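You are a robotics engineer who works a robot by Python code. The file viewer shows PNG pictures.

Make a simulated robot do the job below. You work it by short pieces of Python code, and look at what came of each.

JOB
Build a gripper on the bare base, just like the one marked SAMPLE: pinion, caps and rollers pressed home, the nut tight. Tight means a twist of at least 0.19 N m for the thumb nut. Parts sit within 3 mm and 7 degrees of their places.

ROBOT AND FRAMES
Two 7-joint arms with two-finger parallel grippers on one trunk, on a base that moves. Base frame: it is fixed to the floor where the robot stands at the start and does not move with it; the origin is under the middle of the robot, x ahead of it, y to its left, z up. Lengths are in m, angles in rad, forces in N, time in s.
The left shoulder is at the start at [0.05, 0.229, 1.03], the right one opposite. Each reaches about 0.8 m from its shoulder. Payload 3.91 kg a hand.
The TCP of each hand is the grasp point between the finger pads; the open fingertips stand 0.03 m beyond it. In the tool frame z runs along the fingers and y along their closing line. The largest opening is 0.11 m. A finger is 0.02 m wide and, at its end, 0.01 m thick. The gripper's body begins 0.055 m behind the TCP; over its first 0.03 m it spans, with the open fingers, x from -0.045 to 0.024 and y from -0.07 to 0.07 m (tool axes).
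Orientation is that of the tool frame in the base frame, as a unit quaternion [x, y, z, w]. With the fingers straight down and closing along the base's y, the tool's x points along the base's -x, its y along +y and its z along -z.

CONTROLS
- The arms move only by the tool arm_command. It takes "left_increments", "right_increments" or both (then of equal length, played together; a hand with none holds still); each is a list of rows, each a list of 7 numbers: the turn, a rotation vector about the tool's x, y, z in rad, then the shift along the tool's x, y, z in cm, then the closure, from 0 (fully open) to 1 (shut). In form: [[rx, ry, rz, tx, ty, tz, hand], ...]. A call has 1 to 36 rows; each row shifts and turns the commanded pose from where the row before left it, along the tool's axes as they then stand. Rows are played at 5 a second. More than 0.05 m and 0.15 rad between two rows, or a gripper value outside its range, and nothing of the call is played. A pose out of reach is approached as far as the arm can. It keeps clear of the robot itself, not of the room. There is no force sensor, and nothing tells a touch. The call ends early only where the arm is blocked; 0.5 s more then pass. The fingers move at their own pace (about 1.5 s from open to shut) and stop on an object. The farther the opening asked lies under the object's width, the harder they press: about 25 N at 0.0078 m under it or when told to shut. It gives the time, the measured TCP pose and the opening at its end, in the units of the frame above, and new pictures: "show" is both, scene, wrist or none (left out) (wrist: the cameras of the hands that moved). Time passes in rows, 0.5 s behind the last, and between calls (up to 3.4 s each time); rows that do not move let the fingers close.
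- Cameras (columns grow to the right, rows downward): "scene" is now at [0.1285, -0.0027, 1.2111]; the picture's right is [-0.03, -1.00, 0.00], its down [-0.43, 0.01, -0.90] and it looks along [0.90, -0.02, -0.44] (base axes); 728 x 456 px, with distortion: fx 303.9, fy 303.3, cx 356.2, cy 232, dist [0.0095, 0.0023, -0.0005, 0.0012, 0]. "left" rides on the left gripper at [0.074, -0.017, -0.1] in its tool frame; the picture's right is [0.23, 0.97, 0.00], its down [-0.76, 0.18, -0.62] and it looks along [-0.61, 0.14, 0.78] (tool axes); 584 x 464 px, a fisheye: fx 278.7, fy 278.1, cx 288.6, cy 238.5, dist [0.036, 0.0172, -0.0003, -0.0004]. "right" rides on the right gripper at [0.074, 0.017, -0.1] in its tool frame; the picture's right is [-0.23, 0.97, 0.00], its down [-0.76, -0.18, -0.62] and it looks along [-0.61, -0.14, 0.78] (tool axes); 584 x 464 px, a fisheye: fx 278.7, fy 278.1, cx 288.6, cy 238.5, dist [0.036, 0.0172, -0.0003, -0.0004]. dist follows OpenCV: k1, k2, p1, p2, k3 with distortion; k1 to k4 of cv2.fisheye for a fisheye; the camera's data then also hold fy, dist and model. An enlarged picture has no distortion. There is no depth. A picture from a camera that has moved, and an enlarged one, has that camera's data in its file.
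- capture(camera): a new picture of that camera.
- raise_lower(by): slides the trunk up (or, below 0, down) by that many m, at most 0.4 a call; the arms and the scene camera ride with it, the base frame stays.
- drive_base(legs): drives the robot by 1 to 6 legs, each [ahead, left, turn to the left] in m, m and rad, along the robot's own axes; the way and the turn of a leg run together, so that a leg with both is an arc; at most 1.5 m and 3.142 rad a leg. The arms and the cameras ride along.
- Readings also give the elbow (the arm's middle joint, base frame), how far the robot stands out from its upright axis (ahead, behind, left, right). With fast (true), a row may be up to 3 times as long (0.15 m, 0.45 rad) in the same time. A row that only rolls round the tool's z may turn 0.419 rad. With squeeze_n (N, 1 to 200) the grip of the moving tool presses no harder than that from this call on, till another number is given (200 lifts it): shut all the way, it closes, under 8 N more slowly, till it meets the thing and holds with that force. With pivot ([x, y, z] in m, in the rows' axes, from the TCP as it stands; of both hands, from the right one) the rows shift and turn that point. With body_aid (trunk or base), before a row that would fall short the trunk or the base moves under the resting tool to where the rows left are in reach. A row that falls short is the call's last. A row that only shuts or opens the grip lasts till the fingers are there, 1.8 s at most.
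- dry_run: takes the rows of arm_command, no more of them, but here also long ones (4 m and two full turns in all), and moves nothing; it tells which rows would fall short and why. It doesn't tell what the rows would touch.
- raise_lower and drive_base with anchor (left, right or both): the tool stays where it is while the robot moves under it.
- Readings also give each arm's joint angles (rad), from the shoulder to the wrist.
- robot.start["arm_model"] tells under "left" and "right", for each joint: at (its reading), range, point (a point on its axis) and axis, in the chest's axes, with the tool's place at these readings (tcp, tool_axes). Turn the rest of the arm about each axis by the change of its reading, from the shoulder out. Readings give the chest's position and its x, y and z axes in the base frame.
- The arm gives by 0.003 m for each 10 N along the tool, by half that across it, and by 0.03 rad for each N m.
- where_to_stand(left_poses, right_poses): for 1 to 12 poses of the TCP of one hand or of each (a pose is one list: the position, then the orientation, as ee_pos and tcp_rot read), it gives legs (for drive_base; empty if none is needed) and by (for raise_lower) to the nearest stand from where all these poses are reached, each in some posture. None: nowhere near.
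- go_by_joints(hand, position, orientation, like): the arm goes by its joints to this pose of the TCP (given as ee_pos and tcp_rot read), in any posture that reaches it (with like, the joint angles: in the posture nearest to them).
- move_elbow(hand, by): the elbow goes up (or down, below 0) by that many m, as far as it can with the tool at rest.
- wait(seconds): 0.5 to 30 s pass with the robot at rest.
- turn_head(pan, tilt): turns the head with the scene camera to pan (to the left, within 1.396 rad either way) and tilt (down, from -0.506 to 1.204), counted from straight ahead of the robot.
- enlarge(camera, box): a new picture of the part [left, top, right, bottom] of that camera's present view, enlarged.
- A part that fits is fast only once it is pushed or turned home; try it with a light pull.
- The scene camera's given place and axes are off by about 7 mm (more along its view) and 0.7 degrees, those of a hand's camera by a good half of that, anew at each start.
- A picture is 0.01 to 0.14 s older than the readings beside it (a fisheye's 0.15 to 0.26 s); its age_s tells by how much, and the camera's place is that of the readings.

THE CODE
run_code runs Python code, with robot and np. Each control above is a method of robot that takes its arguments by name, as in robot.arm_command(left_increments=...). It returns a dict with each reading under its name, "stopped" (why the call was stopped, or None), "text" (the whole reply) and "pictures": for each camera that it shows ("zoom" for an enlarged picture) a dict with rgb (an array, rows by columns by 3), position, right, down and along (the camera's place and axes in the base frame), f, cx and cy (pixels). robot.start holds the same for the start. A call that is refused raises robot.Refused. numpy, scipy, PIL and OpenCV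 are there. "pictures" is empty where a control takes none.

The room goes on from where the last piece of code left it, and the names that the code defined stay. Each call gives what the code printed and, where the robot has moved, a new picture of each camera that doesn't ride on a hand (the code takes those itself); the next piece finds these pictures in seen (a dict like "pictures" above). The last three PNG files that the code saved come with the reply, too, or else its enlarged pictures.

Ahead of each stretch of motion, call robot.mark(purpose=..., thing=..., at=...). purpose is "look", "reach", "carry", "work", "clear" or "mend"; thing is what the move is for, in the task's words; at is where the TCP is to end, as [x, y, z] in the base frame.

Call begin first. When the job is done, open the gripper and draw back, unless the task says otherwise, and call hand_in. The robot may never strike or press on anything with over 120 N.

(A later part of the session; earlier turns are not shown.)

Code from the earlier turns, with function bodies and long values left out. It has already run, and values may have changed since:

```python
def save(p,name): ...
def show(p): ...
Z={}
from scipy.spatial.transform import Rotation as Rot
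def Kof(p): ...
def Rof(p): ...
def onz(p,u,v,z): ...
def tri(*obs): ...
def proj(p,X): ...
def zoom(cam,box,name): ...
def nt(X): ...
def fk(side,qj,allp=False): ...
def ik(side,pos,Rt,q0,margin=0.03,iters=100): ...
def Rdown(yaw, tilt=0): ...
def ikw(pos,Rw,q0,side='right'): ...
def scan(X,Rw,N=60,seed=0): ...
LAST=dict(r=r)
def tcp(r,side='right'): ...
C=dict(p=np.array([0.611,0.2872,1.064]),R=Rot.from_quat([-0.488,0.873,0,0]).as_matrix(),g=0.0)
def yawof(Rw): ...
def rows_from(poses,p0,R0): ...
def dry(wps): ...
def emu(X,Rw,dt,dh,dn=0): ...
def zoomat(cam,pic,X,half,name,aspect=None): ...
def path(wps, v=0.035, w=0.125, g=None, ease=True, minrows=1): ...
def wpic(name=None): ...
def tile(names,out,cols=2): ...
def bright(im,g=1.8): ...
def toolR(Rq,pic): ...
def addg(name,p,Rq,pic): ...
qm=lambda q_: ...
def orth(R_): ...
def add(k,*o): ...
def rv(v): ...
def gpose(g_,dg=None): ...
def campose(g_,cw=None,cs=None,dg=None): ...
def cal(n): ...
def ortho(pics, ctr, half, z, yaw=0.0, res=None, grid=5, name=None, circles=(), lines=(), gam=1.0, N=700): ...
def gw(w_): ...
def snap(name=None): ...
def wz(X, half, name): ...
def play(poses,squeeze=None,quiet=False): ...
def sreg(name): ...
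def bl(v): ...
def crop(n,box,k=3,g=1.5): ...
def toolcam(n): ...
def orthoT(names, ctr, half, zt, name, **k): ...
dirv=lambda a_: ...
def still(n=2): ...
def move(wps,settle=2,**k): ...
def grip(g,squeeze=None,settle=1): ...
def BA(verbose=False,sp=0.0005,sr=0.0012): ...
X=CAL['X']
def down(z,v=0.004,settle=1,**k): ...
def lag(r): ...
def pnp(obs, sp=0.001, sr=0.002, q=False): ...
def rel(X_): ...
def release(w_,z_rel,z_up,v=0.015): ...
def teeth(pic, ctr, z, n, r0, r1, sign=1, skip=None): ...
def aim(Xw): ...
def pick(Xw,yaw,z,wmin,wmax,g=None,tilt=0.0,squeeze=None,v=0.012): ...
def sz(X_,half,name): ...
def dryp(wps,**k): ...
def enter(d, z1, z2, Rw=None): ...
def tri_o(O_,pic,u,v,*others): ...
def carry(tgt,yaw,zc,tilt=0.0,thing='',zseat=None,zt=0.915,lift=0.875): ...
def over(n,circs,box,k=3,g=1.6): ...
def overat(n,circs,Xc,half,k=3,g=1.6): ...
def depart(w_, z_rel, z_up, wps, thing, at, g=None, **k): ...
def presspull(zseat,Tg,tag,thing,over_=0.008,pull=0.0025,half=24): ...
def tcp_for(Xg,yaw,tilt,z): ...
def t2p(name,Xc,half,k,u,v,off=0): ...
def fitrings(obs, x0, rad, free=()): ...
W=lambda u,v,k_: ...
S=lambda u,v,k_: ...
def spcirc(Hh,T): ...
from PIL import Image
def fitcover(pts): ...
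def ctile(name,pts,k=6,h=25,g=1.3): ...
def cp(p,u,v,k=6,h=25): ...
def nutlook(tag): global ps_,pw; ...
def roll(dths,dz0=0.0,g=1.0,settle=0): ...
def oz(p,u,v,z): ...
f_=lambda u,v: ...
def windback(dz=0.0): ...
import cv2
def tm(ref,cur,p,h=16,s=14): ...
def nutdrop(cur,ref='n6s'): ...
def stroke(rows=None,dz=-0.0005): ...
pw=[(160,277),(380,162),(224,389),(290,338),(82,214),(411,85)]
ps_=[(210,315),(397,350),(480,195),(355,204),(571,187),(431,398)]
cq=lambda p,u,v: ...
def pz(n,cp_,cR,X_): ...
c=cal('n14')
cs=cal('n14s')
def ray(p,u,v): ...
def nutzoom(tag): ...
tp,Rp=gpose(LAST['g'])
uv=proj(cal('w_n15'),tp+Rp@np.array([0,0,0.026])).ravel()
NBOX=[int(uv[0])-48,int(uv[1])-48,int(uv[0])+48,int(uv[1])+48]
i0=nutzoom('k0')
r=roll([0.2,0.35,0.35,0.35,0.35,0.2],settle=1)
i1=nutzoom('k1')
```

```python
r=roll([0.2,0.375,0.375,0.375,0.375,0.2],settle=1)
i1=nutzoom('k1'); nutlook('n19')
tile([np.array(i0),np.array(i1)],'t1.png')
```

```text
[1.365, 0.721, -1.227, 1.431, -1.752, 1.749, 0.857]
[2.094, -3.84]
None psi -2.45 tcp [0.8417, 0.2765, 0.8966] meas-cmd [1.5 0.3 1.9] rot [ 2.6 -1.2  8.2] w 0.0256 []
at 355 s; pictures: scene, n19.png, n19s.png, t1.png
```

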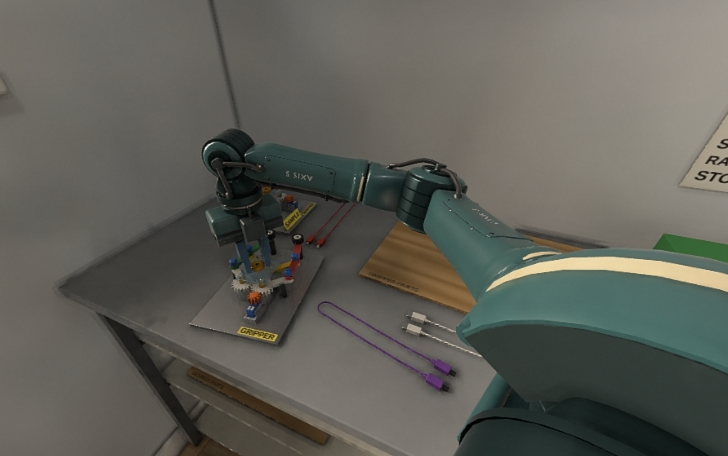

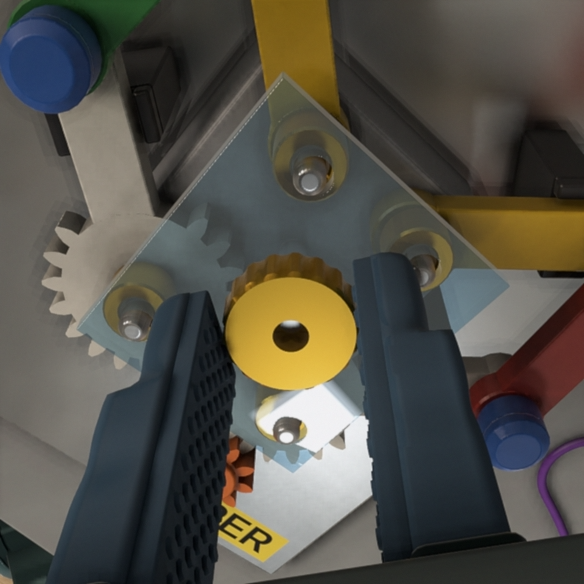

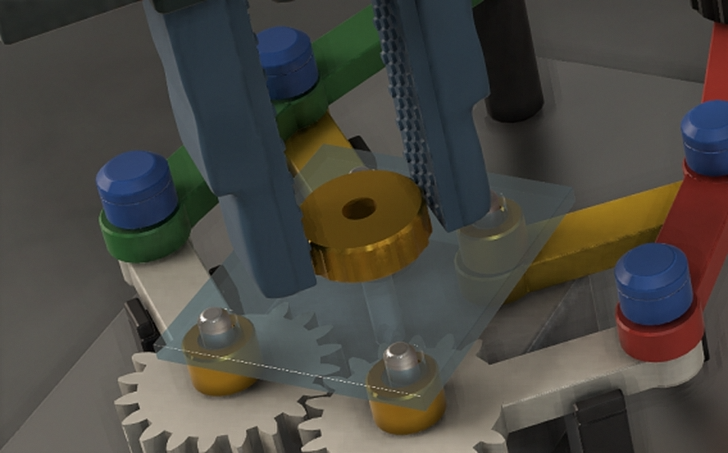

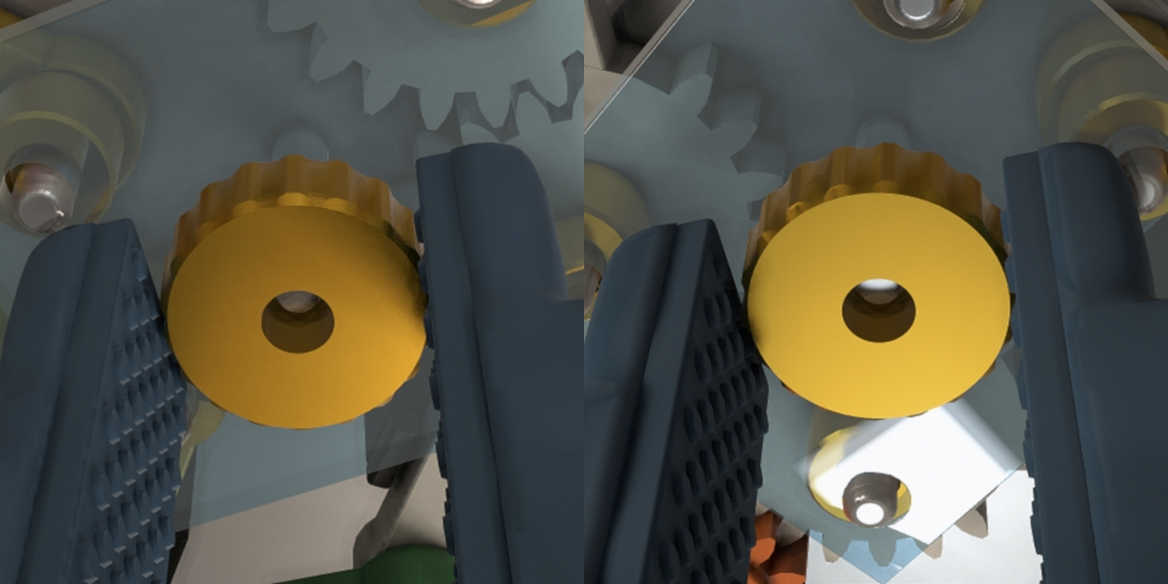

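```python
r=robot.arm_command(right_increments=[[0,0,0,0,0,0,1.0]]*2,squeeze_n=200); print(r['right_gripper_width'])
Rm=Rot.from_quat(r['right_tcp_rot']).as_matrix(); print(np.round(Rot.from_matrix(C['R'].T@Rm).as_rotvec()*1000,1))
i0=nutzoom('k0'); nutlook('n20')
r=roll([0.08,0.1,0.1,0.1,0.07],settle=1)
i1=nutzoom('k1'); nutlook('n21')
tile([np.array(i0),np.array(i1)],'t1.png')
print([ (tm('n20s','n21s',p)[0].tolist()) for p in [(213,318),(400,350),(136,180),(655,272),(512,112)]])
```

```text
0.0242
[ 3.2 -3.1  8.2]
[1.351, 0.717, -1.206, 1.433, -1.768, 1.759, 1.3]
[1.745, -4.189]
None psi -2.9 tcp [0.842, 0.2768, 0.8966] meas-cmd [1.8 0.6 1.9] rot [2.  0.2 3.1] w 0.0242 []
[[-4.25, -0.25], [-4.0, -0.25], [-4.5, -0.25], [-4.5, 0.0], [-4.5, -0.5]]
at 357 s; pictures: scene, n21.png, n21s.png, t1.png
```

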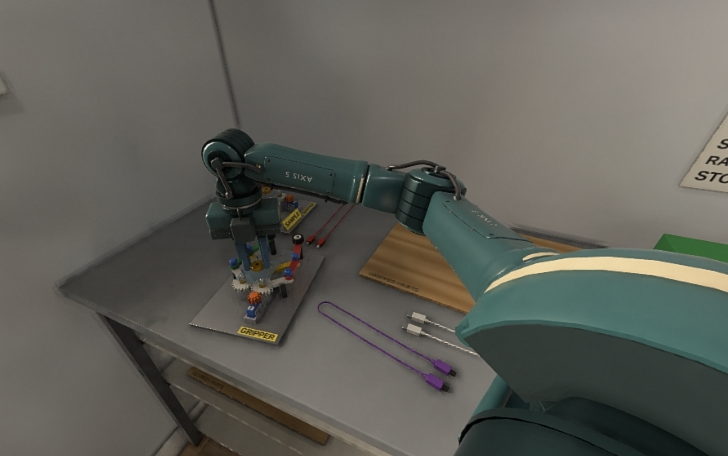

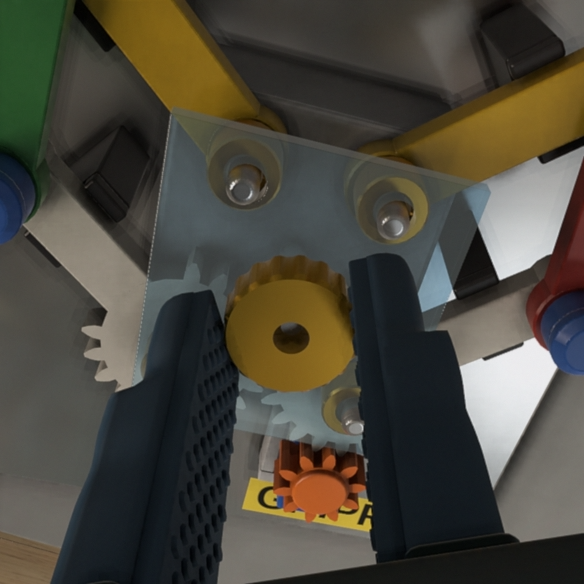

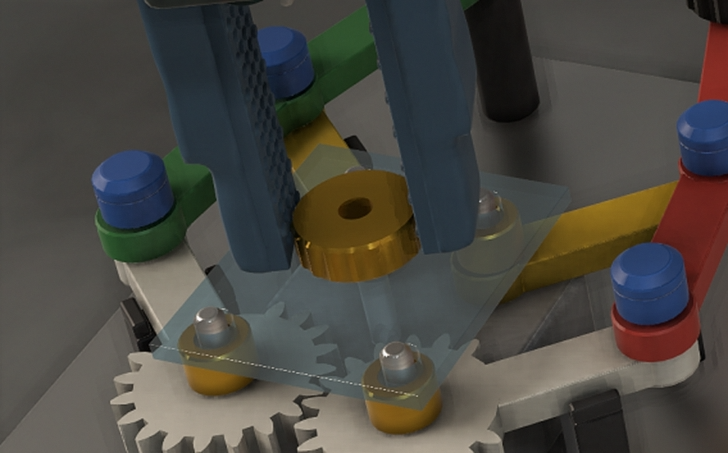

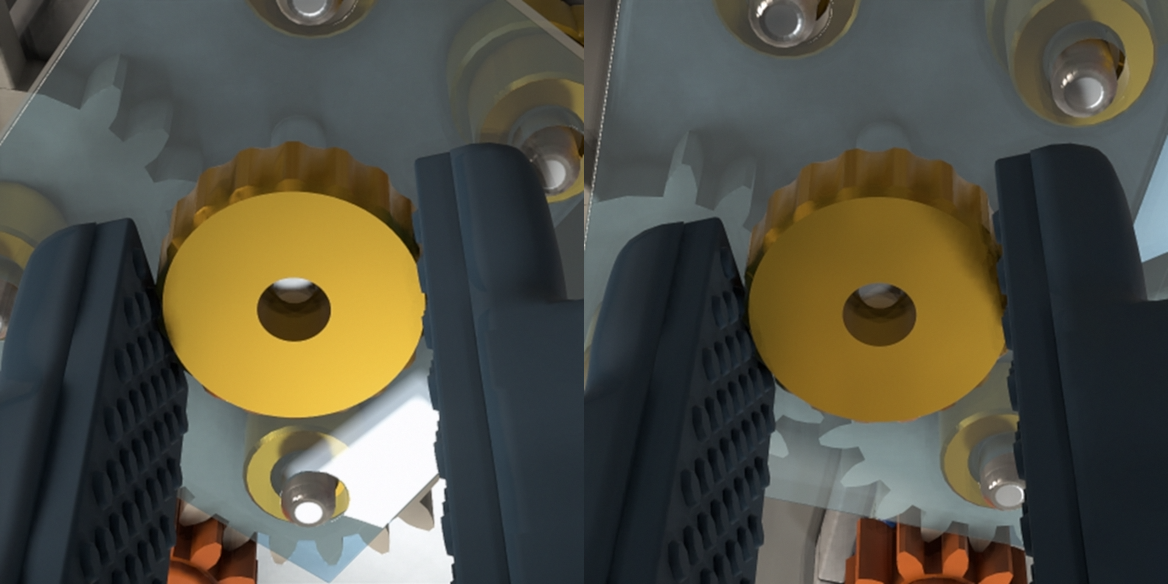

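```python
def unwrap(name,hole_uv,z_top=0.8721,dz=-0.0045,a0=None,r_=0.0128):
    c=cal(name); H=onz(c,*hole_uv,z_top)
    A=np.radians(np.arange(-40,121,0.25)); zz=np.linspace(0.002,-0.013,90)
    P_=np.stack([H[0]+r_*np.cos(A)[None,:]+0*zz[:,None],H[1]+r_*np.sin(A)[None,:]+0*zz[:,None],H[2]+zz[:,None]+0*A[None,:]],-1)
    uv=proj(c,P_.reshape(-1,3)).reshape(len(zz),len(A),2).astype(np.float32)
    im=cv2.remap(c['rgb'],uv[...,0],uv[...,1],cv2.INTER_CUBIC); im=(255*(im/255.)**0.6).astype(np.uint8)
    for d_ in range(-40,121,20): im[:8,int((d_+40)*4)]=(255,0,0)
    return cv2.resize(im,None,fx=1.8,fy=1.8,interpolation=cv2.INTER_CUBIC)
ims=[unwrap('n19',(290.5,336)),unwrap('n20',(290,335.5)),unwrap('n21',(290.5,338))]
Image.fromarray(np.vstack(ims)).save('t1.png')
tile([crop('n19s',(280,160,440,300),3,1.6),crop('n20s',(280,160,440,300),3,1.6),crop('n21s',(276,160,436,300),3,1.6)],'t2.png',3)
```

```text
at 357 s; pictures: t1.png, t2.png
```

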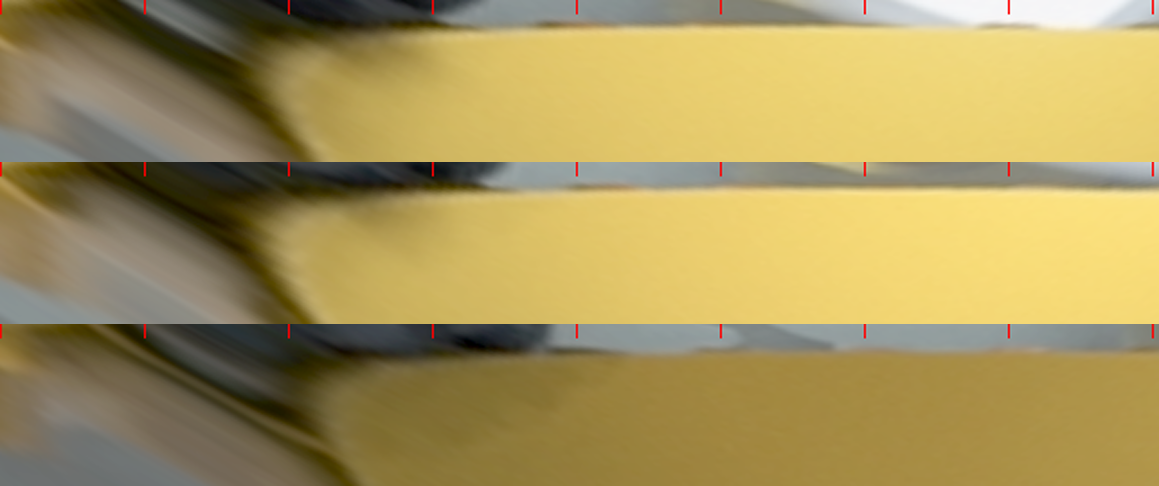

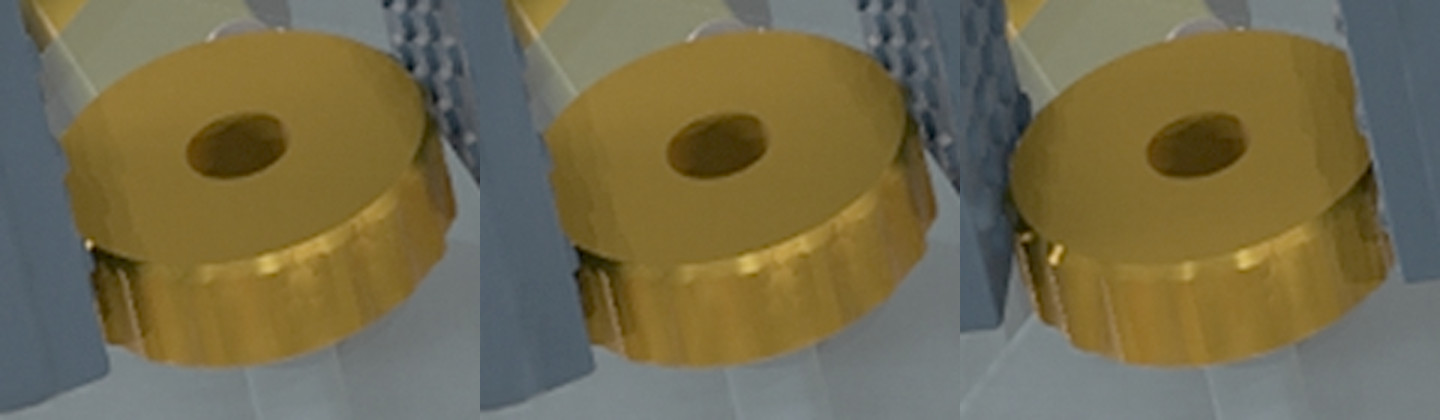

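```python
def unwrap(name,hole_uv,z_top=0.8721,r_=0.0128,a0=-60,a1=100):
    c=Z[name]; H=onz(c,*hole_uv,z_top)
    A=np.radians(np.arange(a0,a1,0.25)); zz=np.linspace(0.002,-0.013,90)
    P_=np.stack([H[0]+r_*np.cos(A)[None,:]+0*zz[:,None],H[1]+r_*np.sin(A)[None,:]+0*zz[:,None],H[2]+zz[:,None]+0*A[None,:]],-1)
    uv=proj(c,P_.reshape(-1,3)).reshape(len(zz),len(A),2).astype(np.float32)
    im=cv2.remap(c['rgb'],uv[...,0],uv[...,1],cv2.INTER_CUBIC); im=(255*(im/255.)**0.6).astype(np.uint8)
    for d_ in range(a0,a1,20): im[:8,int((d_-a0)*4)]=(255,0,0)
    return cv2.resize(im,None,fx=1.8,fy=1.8,interpolation=cv2.INTER_CUBIC)
ims=[unwrap('n19',(290.5,336)),unwrap('n20',(290,335.5)),unwrap('n21',(290.5,338))]
Image.fromarray(np.vstack(ims)).save('t1.png')
```

```text
at 357 s; pictures: t1.png
```

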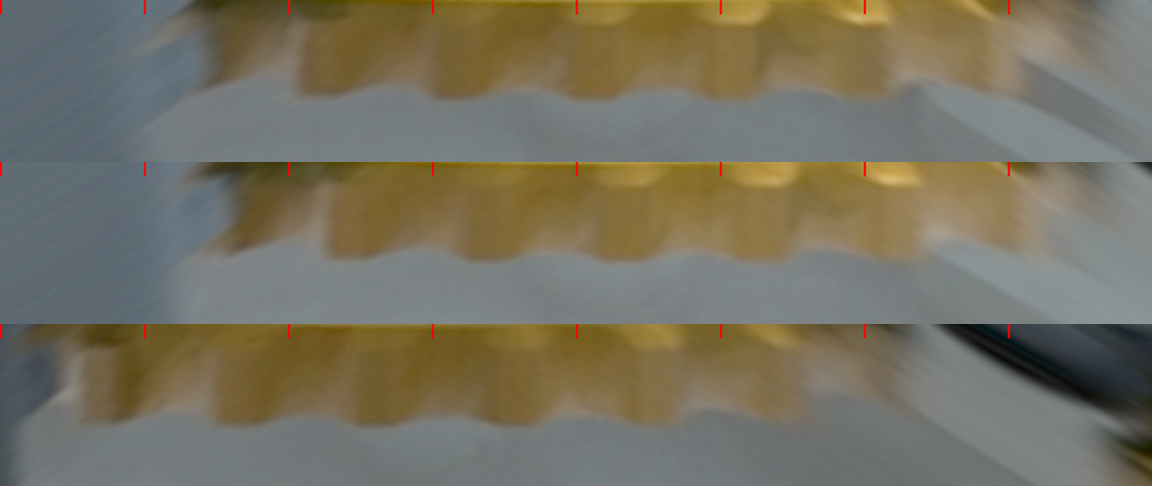

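```python
i0=nutzoom('k0')
r=roll([0.08,0.08,0.06],settle=1)
i1=nutzoom('k1'); nutlook('n22')
tile([np.array(i0),np.array(i1)],'t1.png')
sh=[tm('n21s','n22s',p)[0] for p in [(209,318),(396,350),(132,180),(651,272),(508,112)]]; print(sh); m=np.round(np.mean(sh,0)).astype(int)
tile([crop('n21s',(276,160,436,300),4,1.6),crop('n22s',(276+m[0],160+m[1],436+m[0],300+m[1]),4,1.6)],'t2.png',2)
```

```text
[1.344, 0.716, -1.194, 1.435, -1.777, 1.766, 1.522]
[1.571, -4.538]
None psi -3.12 tcp [0.8417, 0.2767, 0.8966] meas-cmd [1.5 0.5 1.9] rot [2.  2.  5.6] w 0.0242 []
[array([-0.25,  0.  ]), array([-0.25,  0.  ]), array([-0.25,  0.  ]), array([-0.5,  0. ]), array([-0.25,  0.  ])]
at 358 s; pictures: scene, n22s.png, t1.png, t2.png
```

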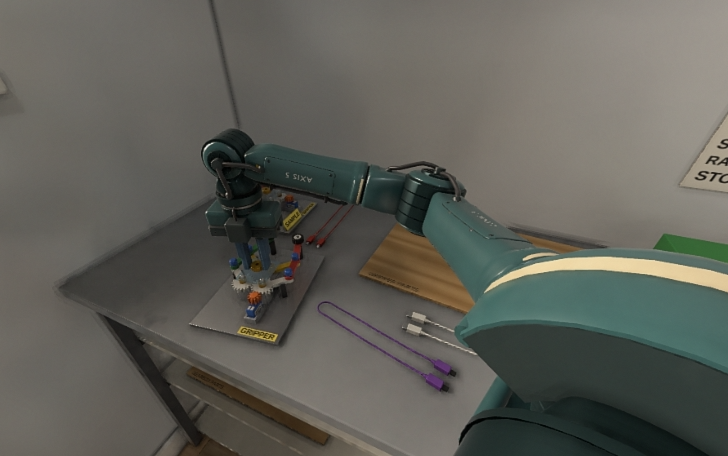

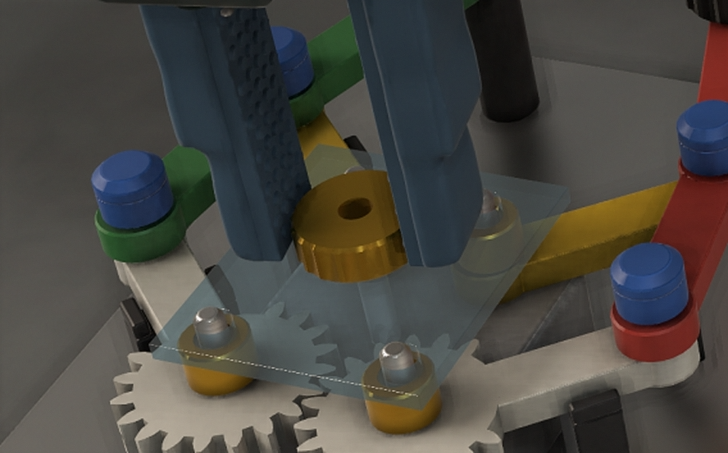

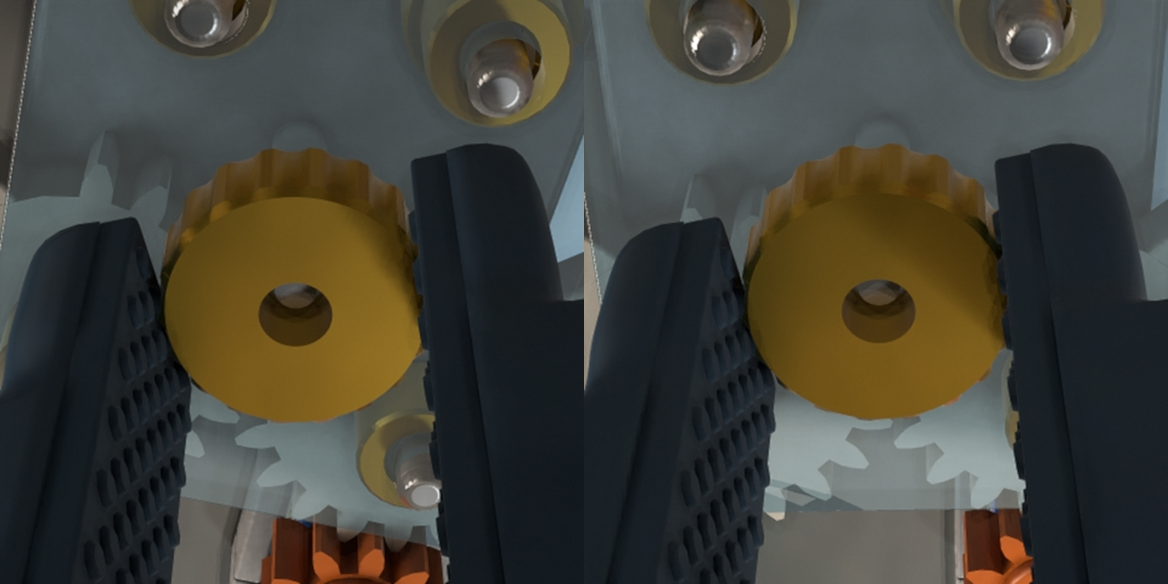

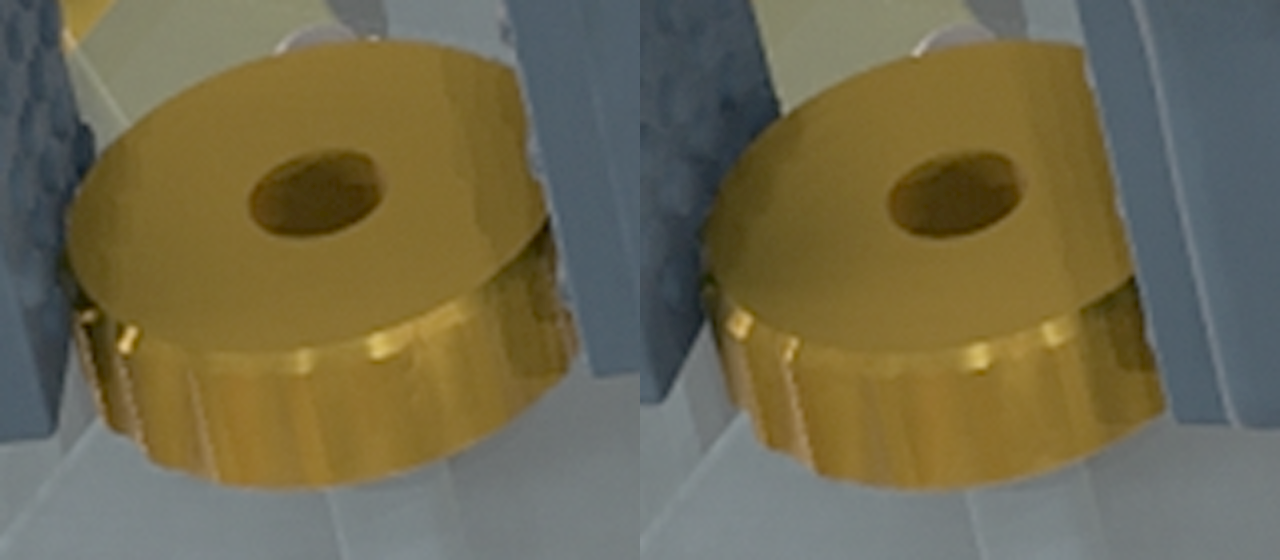

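```python
def twist(rows,prev,tag):
    i0=nutzoom('k0')
    r=roll(rows,settle=0)
    i1=nutzoom('k1'); nutlook(tag)
    tile([np.array(i0)[100:440,120:470],np.array(i1)[100:440,120:470]],'t1.png')
    sh=[tm(prev+'s',tag+'s',p)[0] for p in [(209,318),(396,350),(132,180),(651,272),(508,112)]]; print(sh); m=np.round(np.mean(sh,0)).astype(int)
    tile([crop(prev+'s',(276,160,436,300),4,1.6),crop(tag+'s',(276+m[0],160+m[1],436+m[0],300+m[1]),4,1.6)],'t2.png',2)
twist([0.09,0.09,0.08],'n22','n23')
```

```text
[1.335, 0.71, -1.18, 1.435, -1.787, 1.775, 1.778]
[1.222, -4.712]
None psi -3.38 tcp [0.8414, 0.2769, 0.8966] meas-cmd [1.2 0.7 1.9] rot [0.5 4.  0.1] w 0.0244 []
[array([4.  , 0.25]), array([4.  , 0.25]), array([4.5, 0. ]), array([4.5, 0. ]), array([4.25, 0.25])]
at 359 s; pictures: scene, n23s.png, t1.png, t2.png
```

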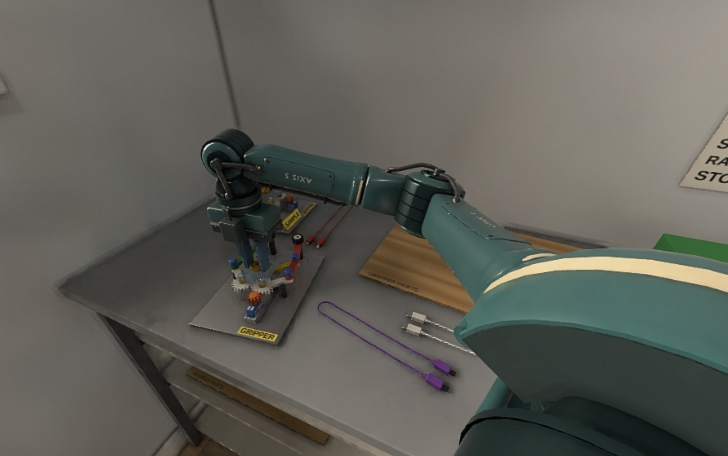

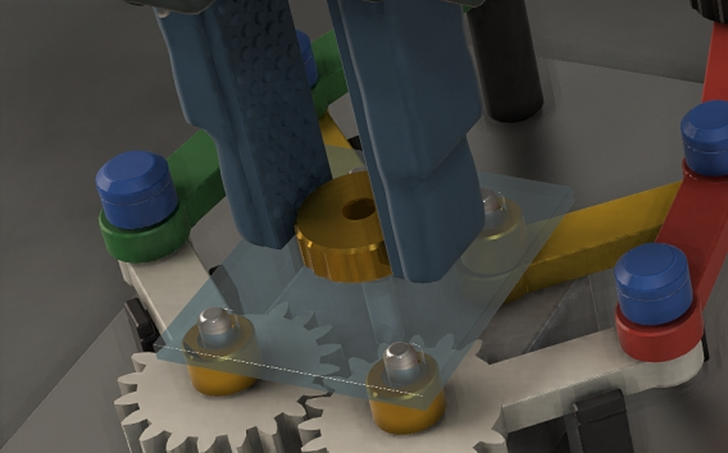

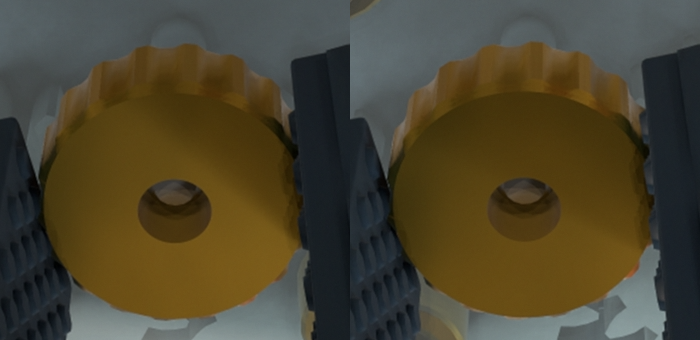

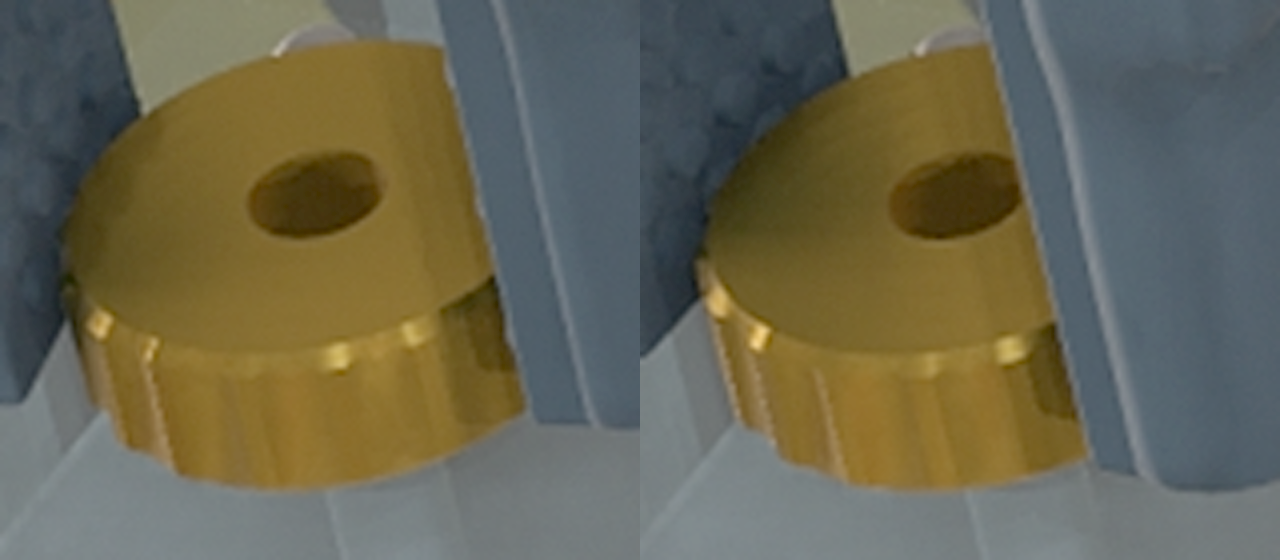

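```python
twist([0.09,0.09,0.09],'n23','n24')
```

```text
[1.323, 0.709, -1.161, 1.431, -1.794, 1.782, 2.047]
[1.047, -5.061]
None psi -3.65 tcp [0.8418, 0.2767, 0.8966] meas-cmd [1.6 0.5 1.9] rot [ 3.4 -2.9  5.3] w 0.0245 []
[array([-0.5,  0.5]), array([-0.75,  0.5 ]), array([0. , 0.5]), array([0.  , 0.25]), array([-0.75,  0.5 ])]
at 360 s; pictures: scene, n24s.png, t1.png, t2.png
```

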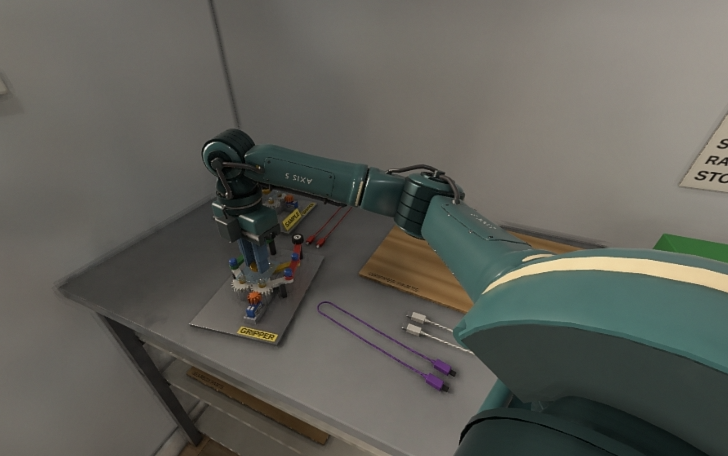

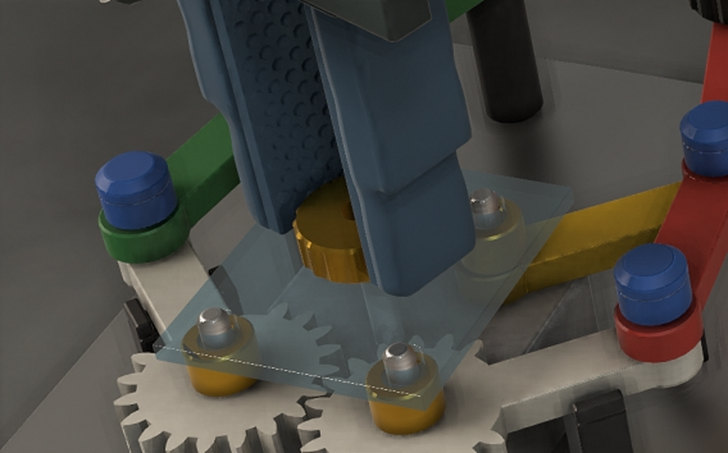

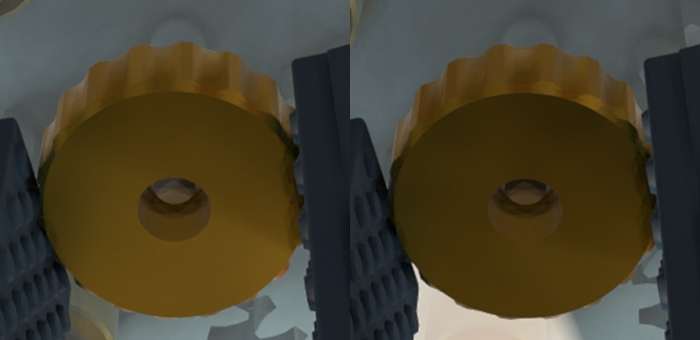

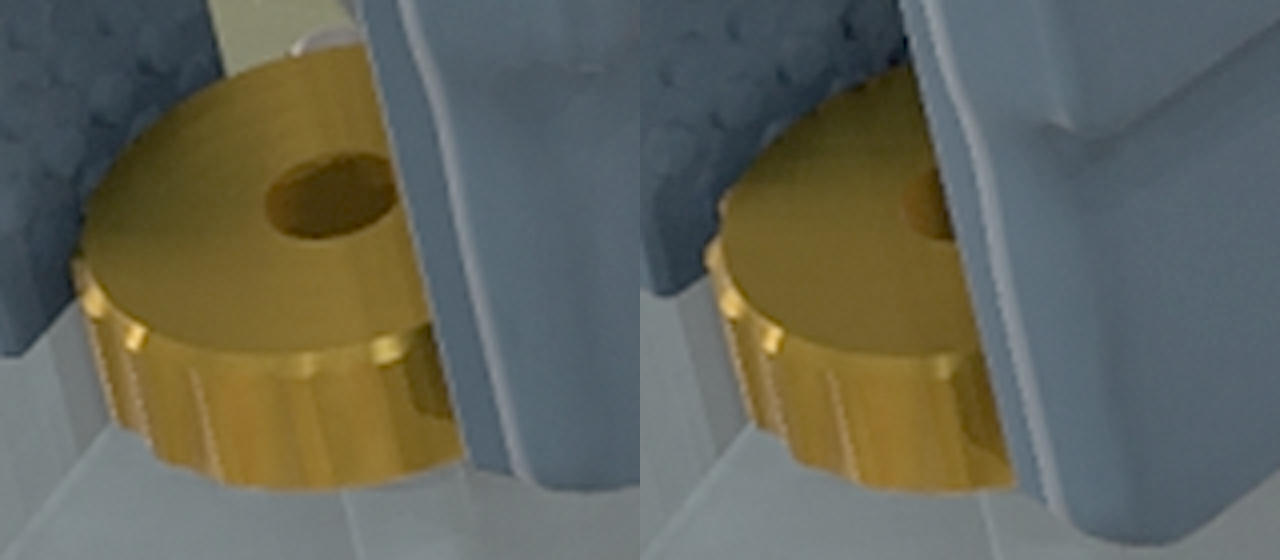

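```python
p0=C['p'].copy(); g_=gw(0.038)
robot.mark(purpose='clear',thing='thumb nut',at=[0.76,0.08,1.0])
play([(p0,C['R'],g_),(p0,C['R'],g_),(p0+[0,0,0.008],C['R'],g_)],quiet=True)
r=move([(np.r_[p0[:2],0.925],C['R']),(np.r_[p0[:2]+np.array([0.0,-0.005]),0.965],Rdown(-3.4,0))],g=0.0,w=0.145)
snap('w_f1'); c=wz(np.array([0.86,0.275,0.85]),150,'f1'); cs=sz(np.array([0.85,0.275,0.845]),46,'f1s')
```

```text
t 362.7 tcp [0.8422 0.2724 0.9667] meas-cmd mm [2.  1.2 1.7] rot mrad [ 2.  -0.3 -8.4] width 0.1097 elbow [0.817, -0.0194, 1.0769] q [1.539, 0.73, -1.272, 1.422, -1.639, 1.838, 1.819] chest [0.3052, 0.0282, 1.0799]
at 363 s; pictures: scene, f1.png, f1s.png
```

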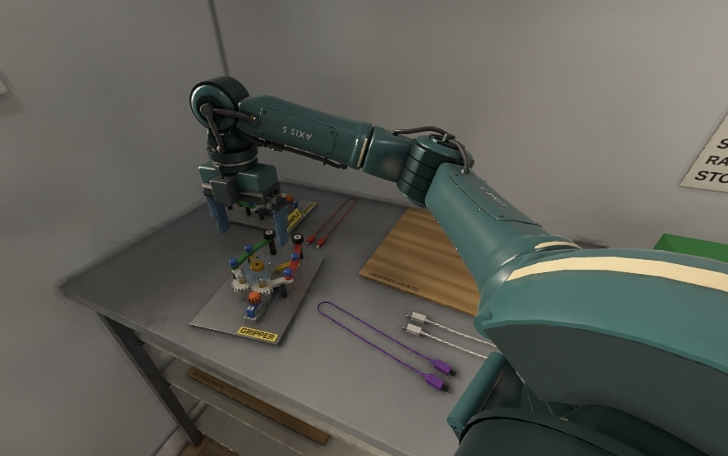

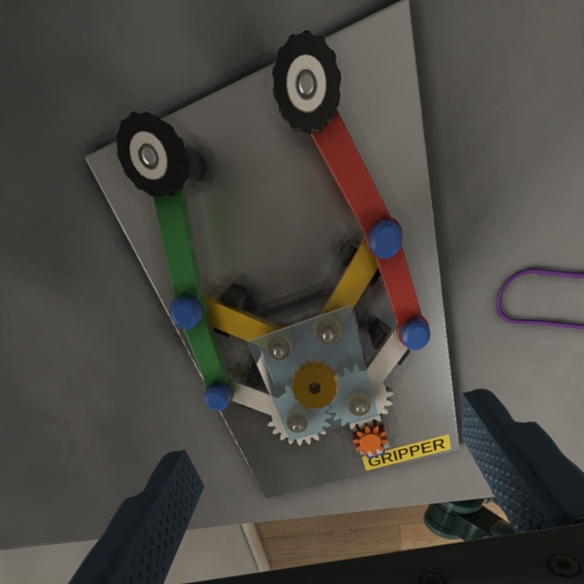

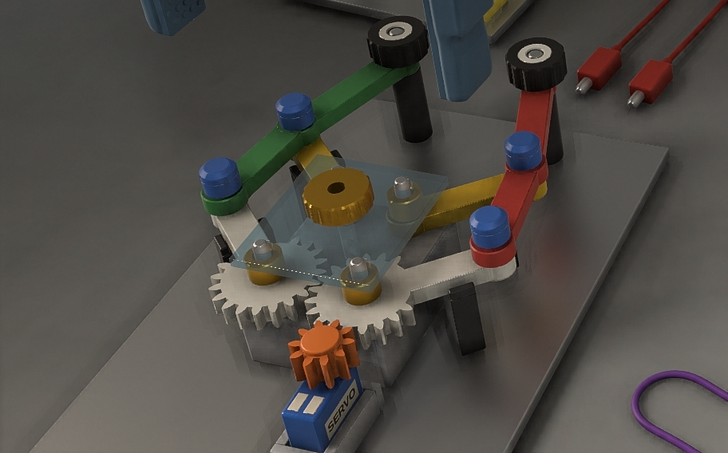

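```python
wp=[(np.r_[0.82,0.21,0.985],Rdown(-3.3,0)),(np.r_[0.76,0.02,1.0],Rdown(-3.0,0))]
n,tx=dryp(wp,w=0.145); print(n,tx[:300])
if 'every row' in tx:
    robot.mark(purpose='clear',thing='finished gripper',at=[0.76,0.02,1.0])
    r=move(wp,w=0.145)
snap('w_f2'); sz(np.array([0.79,0.272,0.835]),24,'f2s'); sz(np.array([0.86,0.275,0.84]),58,'f3s')
rr=robot.enlarge(camera='scene',box=[205,160,325,240]); Image.fromarray(rr['pictures']['zoom']['rgb']).save('f4.png')
```

```text
9 every row is in reach
t 365.0 tcp [0.7582 0.0206 1.0026] meas-cmd mm [-1.8  0.6  2.6] rot mrad [ 1.9  2.1 -9.5] width 0.1097 elbow [0.762, -0.2608, 1.0889] q [1.574, 1.553, -1.133, 2.288, -1.269, 1.897, 1.524] chest [0.3049, 0.0275, 1.081]
at 365 s; pictures: scene, f2s.png, f3s.png, f4.png
```

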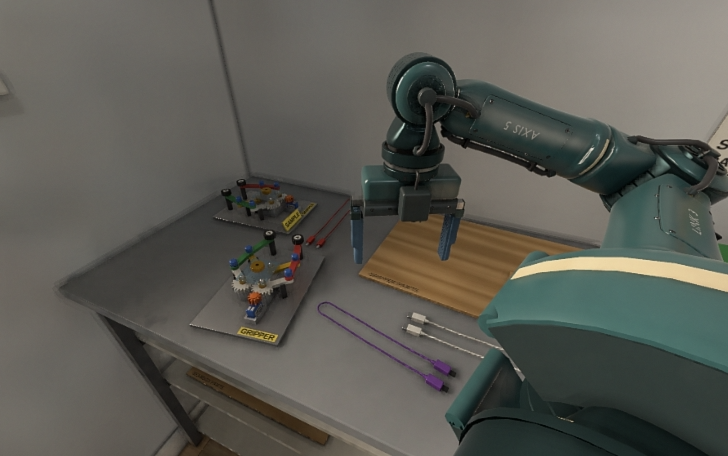

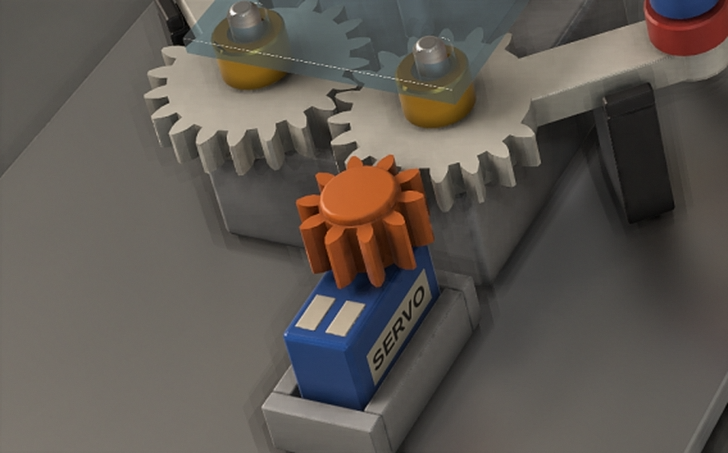

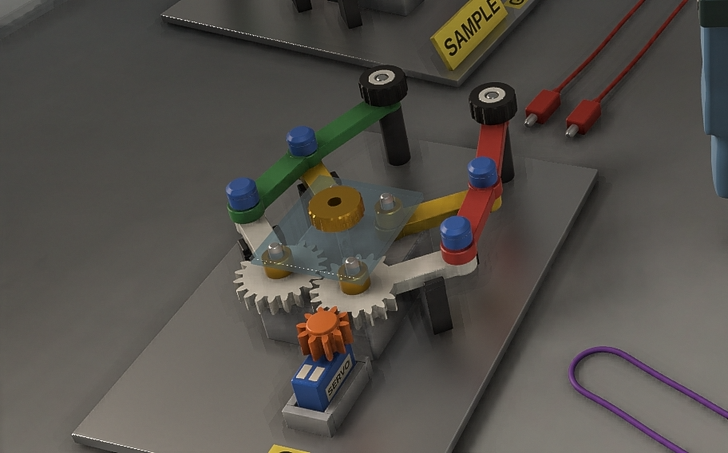

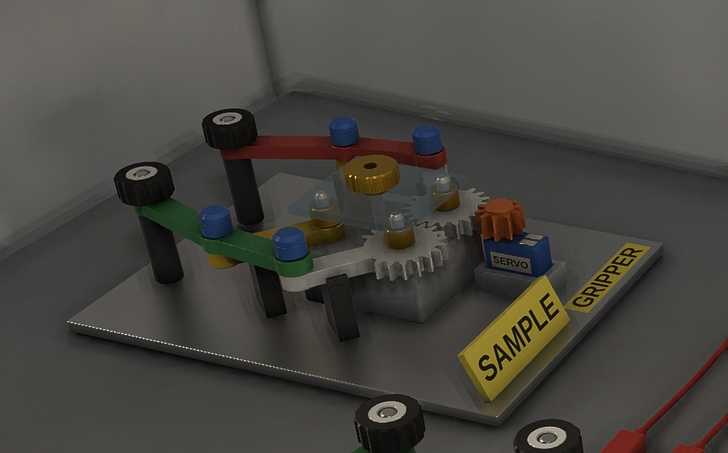

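```python
zS=rr['pictures']['zoom']; zB=Z['f3s']
hz={'capGr':.864,'capGf':.864,'capRf':.864,'capRr':.864,'rolG':.865,'rolR':.865,'pinion':.852,'nut':.8722,'RL':.861,'RR':.861}
smp={'capGr':(289.5,235),'capGf':(214.5,213),'capRf':(343,123),'capRr':(426.5,131),'rolG':(143,174),'rolR':(228,119),'pinion':(500,205),'nut':(370.5,166),'RL':(395.5,213.5),'RR':(442.5,177)}
own={'capGr':(241,185.5),'capGf':(301,133),'capRf':(482,164),'capRr':(456,224),'rolG':(382,77),'rolR':(491,97),'pinion':(322,320),'nut':(334,202),'RL':(275,247),'RR':(352,260)}
A_=np.array([oz(zS,*smp[k_],hz[k_])[:2] for k_ in hz]); B_=np.array([oz(zB,*own[k_],hz[k_])[:2] for k_ in hz])
A0=A_-A_.mean(0); B0=B_-B_.mean(0); th=np.arctan2((A0[:,0]*B0[:,1]-A0[:,1]*B0[:,0]).sum(),(A0*B0).sum()); R2=np.array([[np.cos(th),-np.sin(th)],[np.sin(th),np.cos(th)]])
for k_,e in zip(hz,(A0@R2.T-B0)*1000): print(k_,np.round(e,1),round(float(np.linalg.norm(e)),1))
rb=robot.enlarge(camera='right',box=[0,0,584,464]) if False else None
r=robot.capture(camera='left'); print(r['left_gripper_width'],r['right_gripper_width'])
```

```text
capGr [-1.1  1.3] 1.8
capGf [-1.2  1.4] 1.8
capRf [ 0.1 -0.1] 0.1
capRr [-0.1  0.1] 0.1
rolG [-1.4 -1.3] 1.9
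rolR [ 2.7 -1.2] 2.9
pinion [-1.4  1.3] 1.9
nut [ 1.3 -1.1] 1.8
RL [1.4 0.2] 1.4
RR [-0.2 -0.6] 0.6
Traceback (most recent call last):
  File "code200", line 9, in <module>
    r=robot.capture(camera='left'); print(r['left_gripper_width'],r['right_gripper_width'])
                                          ~^^^^^^^^^^^^^^^^^^^^^^
KeyError: 'left_gripper_width'
at 365 s; pictures: none, as the robot has not moved
```

```python
cS=sz(np.array([1.17,0.52,0.85]),50,'smp') if False else None
pw=[(149,155),(306,84),(186,313),(386,238),(217,397),(415,333),(279,352),(327,335),(297,425),(360,407)]
ps_=[(397,31),(535,54),(294,103),(523,141),(219,169),(489,217),(261,246),(358,264),(402,183)]
tile(ctile('f1',pw,5,22),'t1.png',5); tile(ctile('f1s',ps_,5,22),'t2.png',5)
```

```text
at 365 s; pictures: t1.png, t2.png
```

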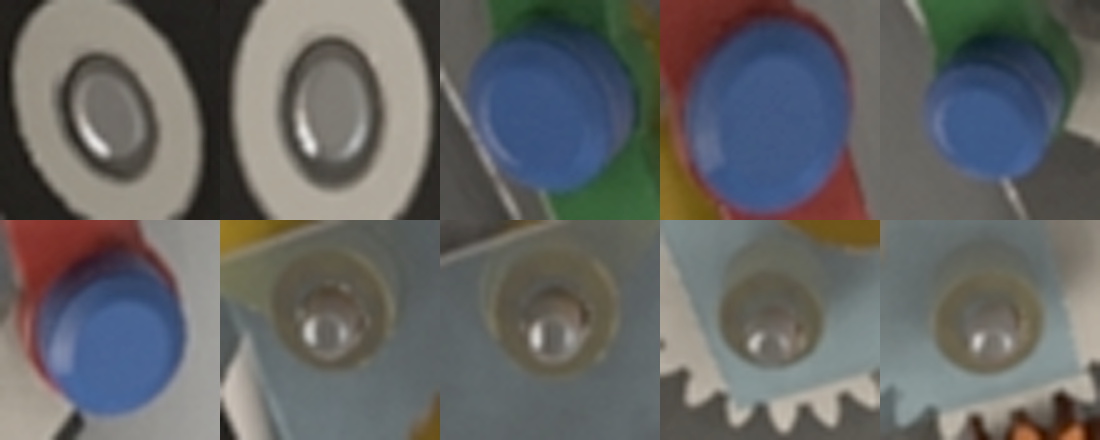

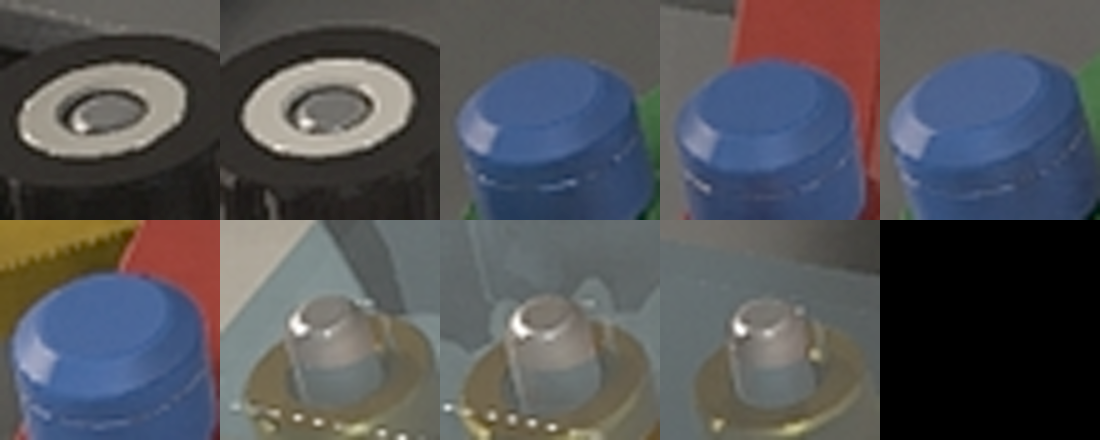

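```python
pnp([('f1','FLt',*cq(pw[6],107,113)),('f1','FRt',*cq(pw[7],112,119)),('f1','RLt',*cq(pw[8],110,125)),('f1','RRt',*cq(pw[9],111,120))],0.002)
pnp([('f1s','RLt',*cq(ps_[6],103,94)),('f1s','RRt',*cq(ps_[7],104,95)),('f1s','FRt',*cq(ps_[8],102,93))],0.001)
c=cal('f1'); cs=cal('f1s')
wt=[(108,117),(112,113),(94,124),(113,132),(101,124),(118,125)]; st=[(104,109),(109,108),(104,90),(104,91),(101,88),(106,89)]
OWN={}
for k_,a_,b_,u_,v_ in zip(['rolG','rolR','capGf','capRf','capGr','capRr'],pw,ps_,wt,st):
    q=tri((c,*cq(a_,*u_)),(cs,*cq(b_,*v_))); OWN[k_]=q[0]; print(k_,rel(q[0]),q[1])
print('columns',rel(X['colL']),rel(X['colR']))
cS=sz(oz(zS,330,190,0.86),52,'smp')
```

```text
pnp w_f1 [ 0.3 -1.1  0.8 -0.1  0.1 -0.1] res [-0.1 -0.4 -0.  -0.6  0.1  0.   0.3  1. ]
pnp S_w_f1 [ 0.1 -0.1 -0.2 -0.5  0.6  0.5] res [-0.3 -0.2  0.1 -0.1  0.3  0.4]
rolG [135.9  34.1 864.6] [0.07, 0.07]
rolR [134.9 -33.7 864.7] [0.29, 0.29]
capGf [ 78.9  52.2 864.9] [0.22, 0.22]
capRf [ 77.9 -52.2 865.6] [0.08, 0.08]
capGr [ 33.3  58.5 864.7] [0.02, 0.02]
capRr [ 33.1 -58.4 864.9] [0.29, 0.29]
columns [134.7  32.3 845.5] [135.2 -33.2 845.4]
at 365 s; pictures: smp.png
```

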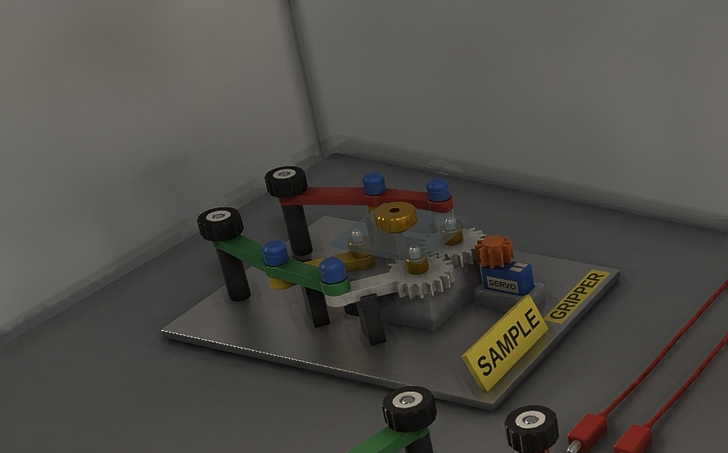

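Request:
hand_in()

```text
Handed in.
```

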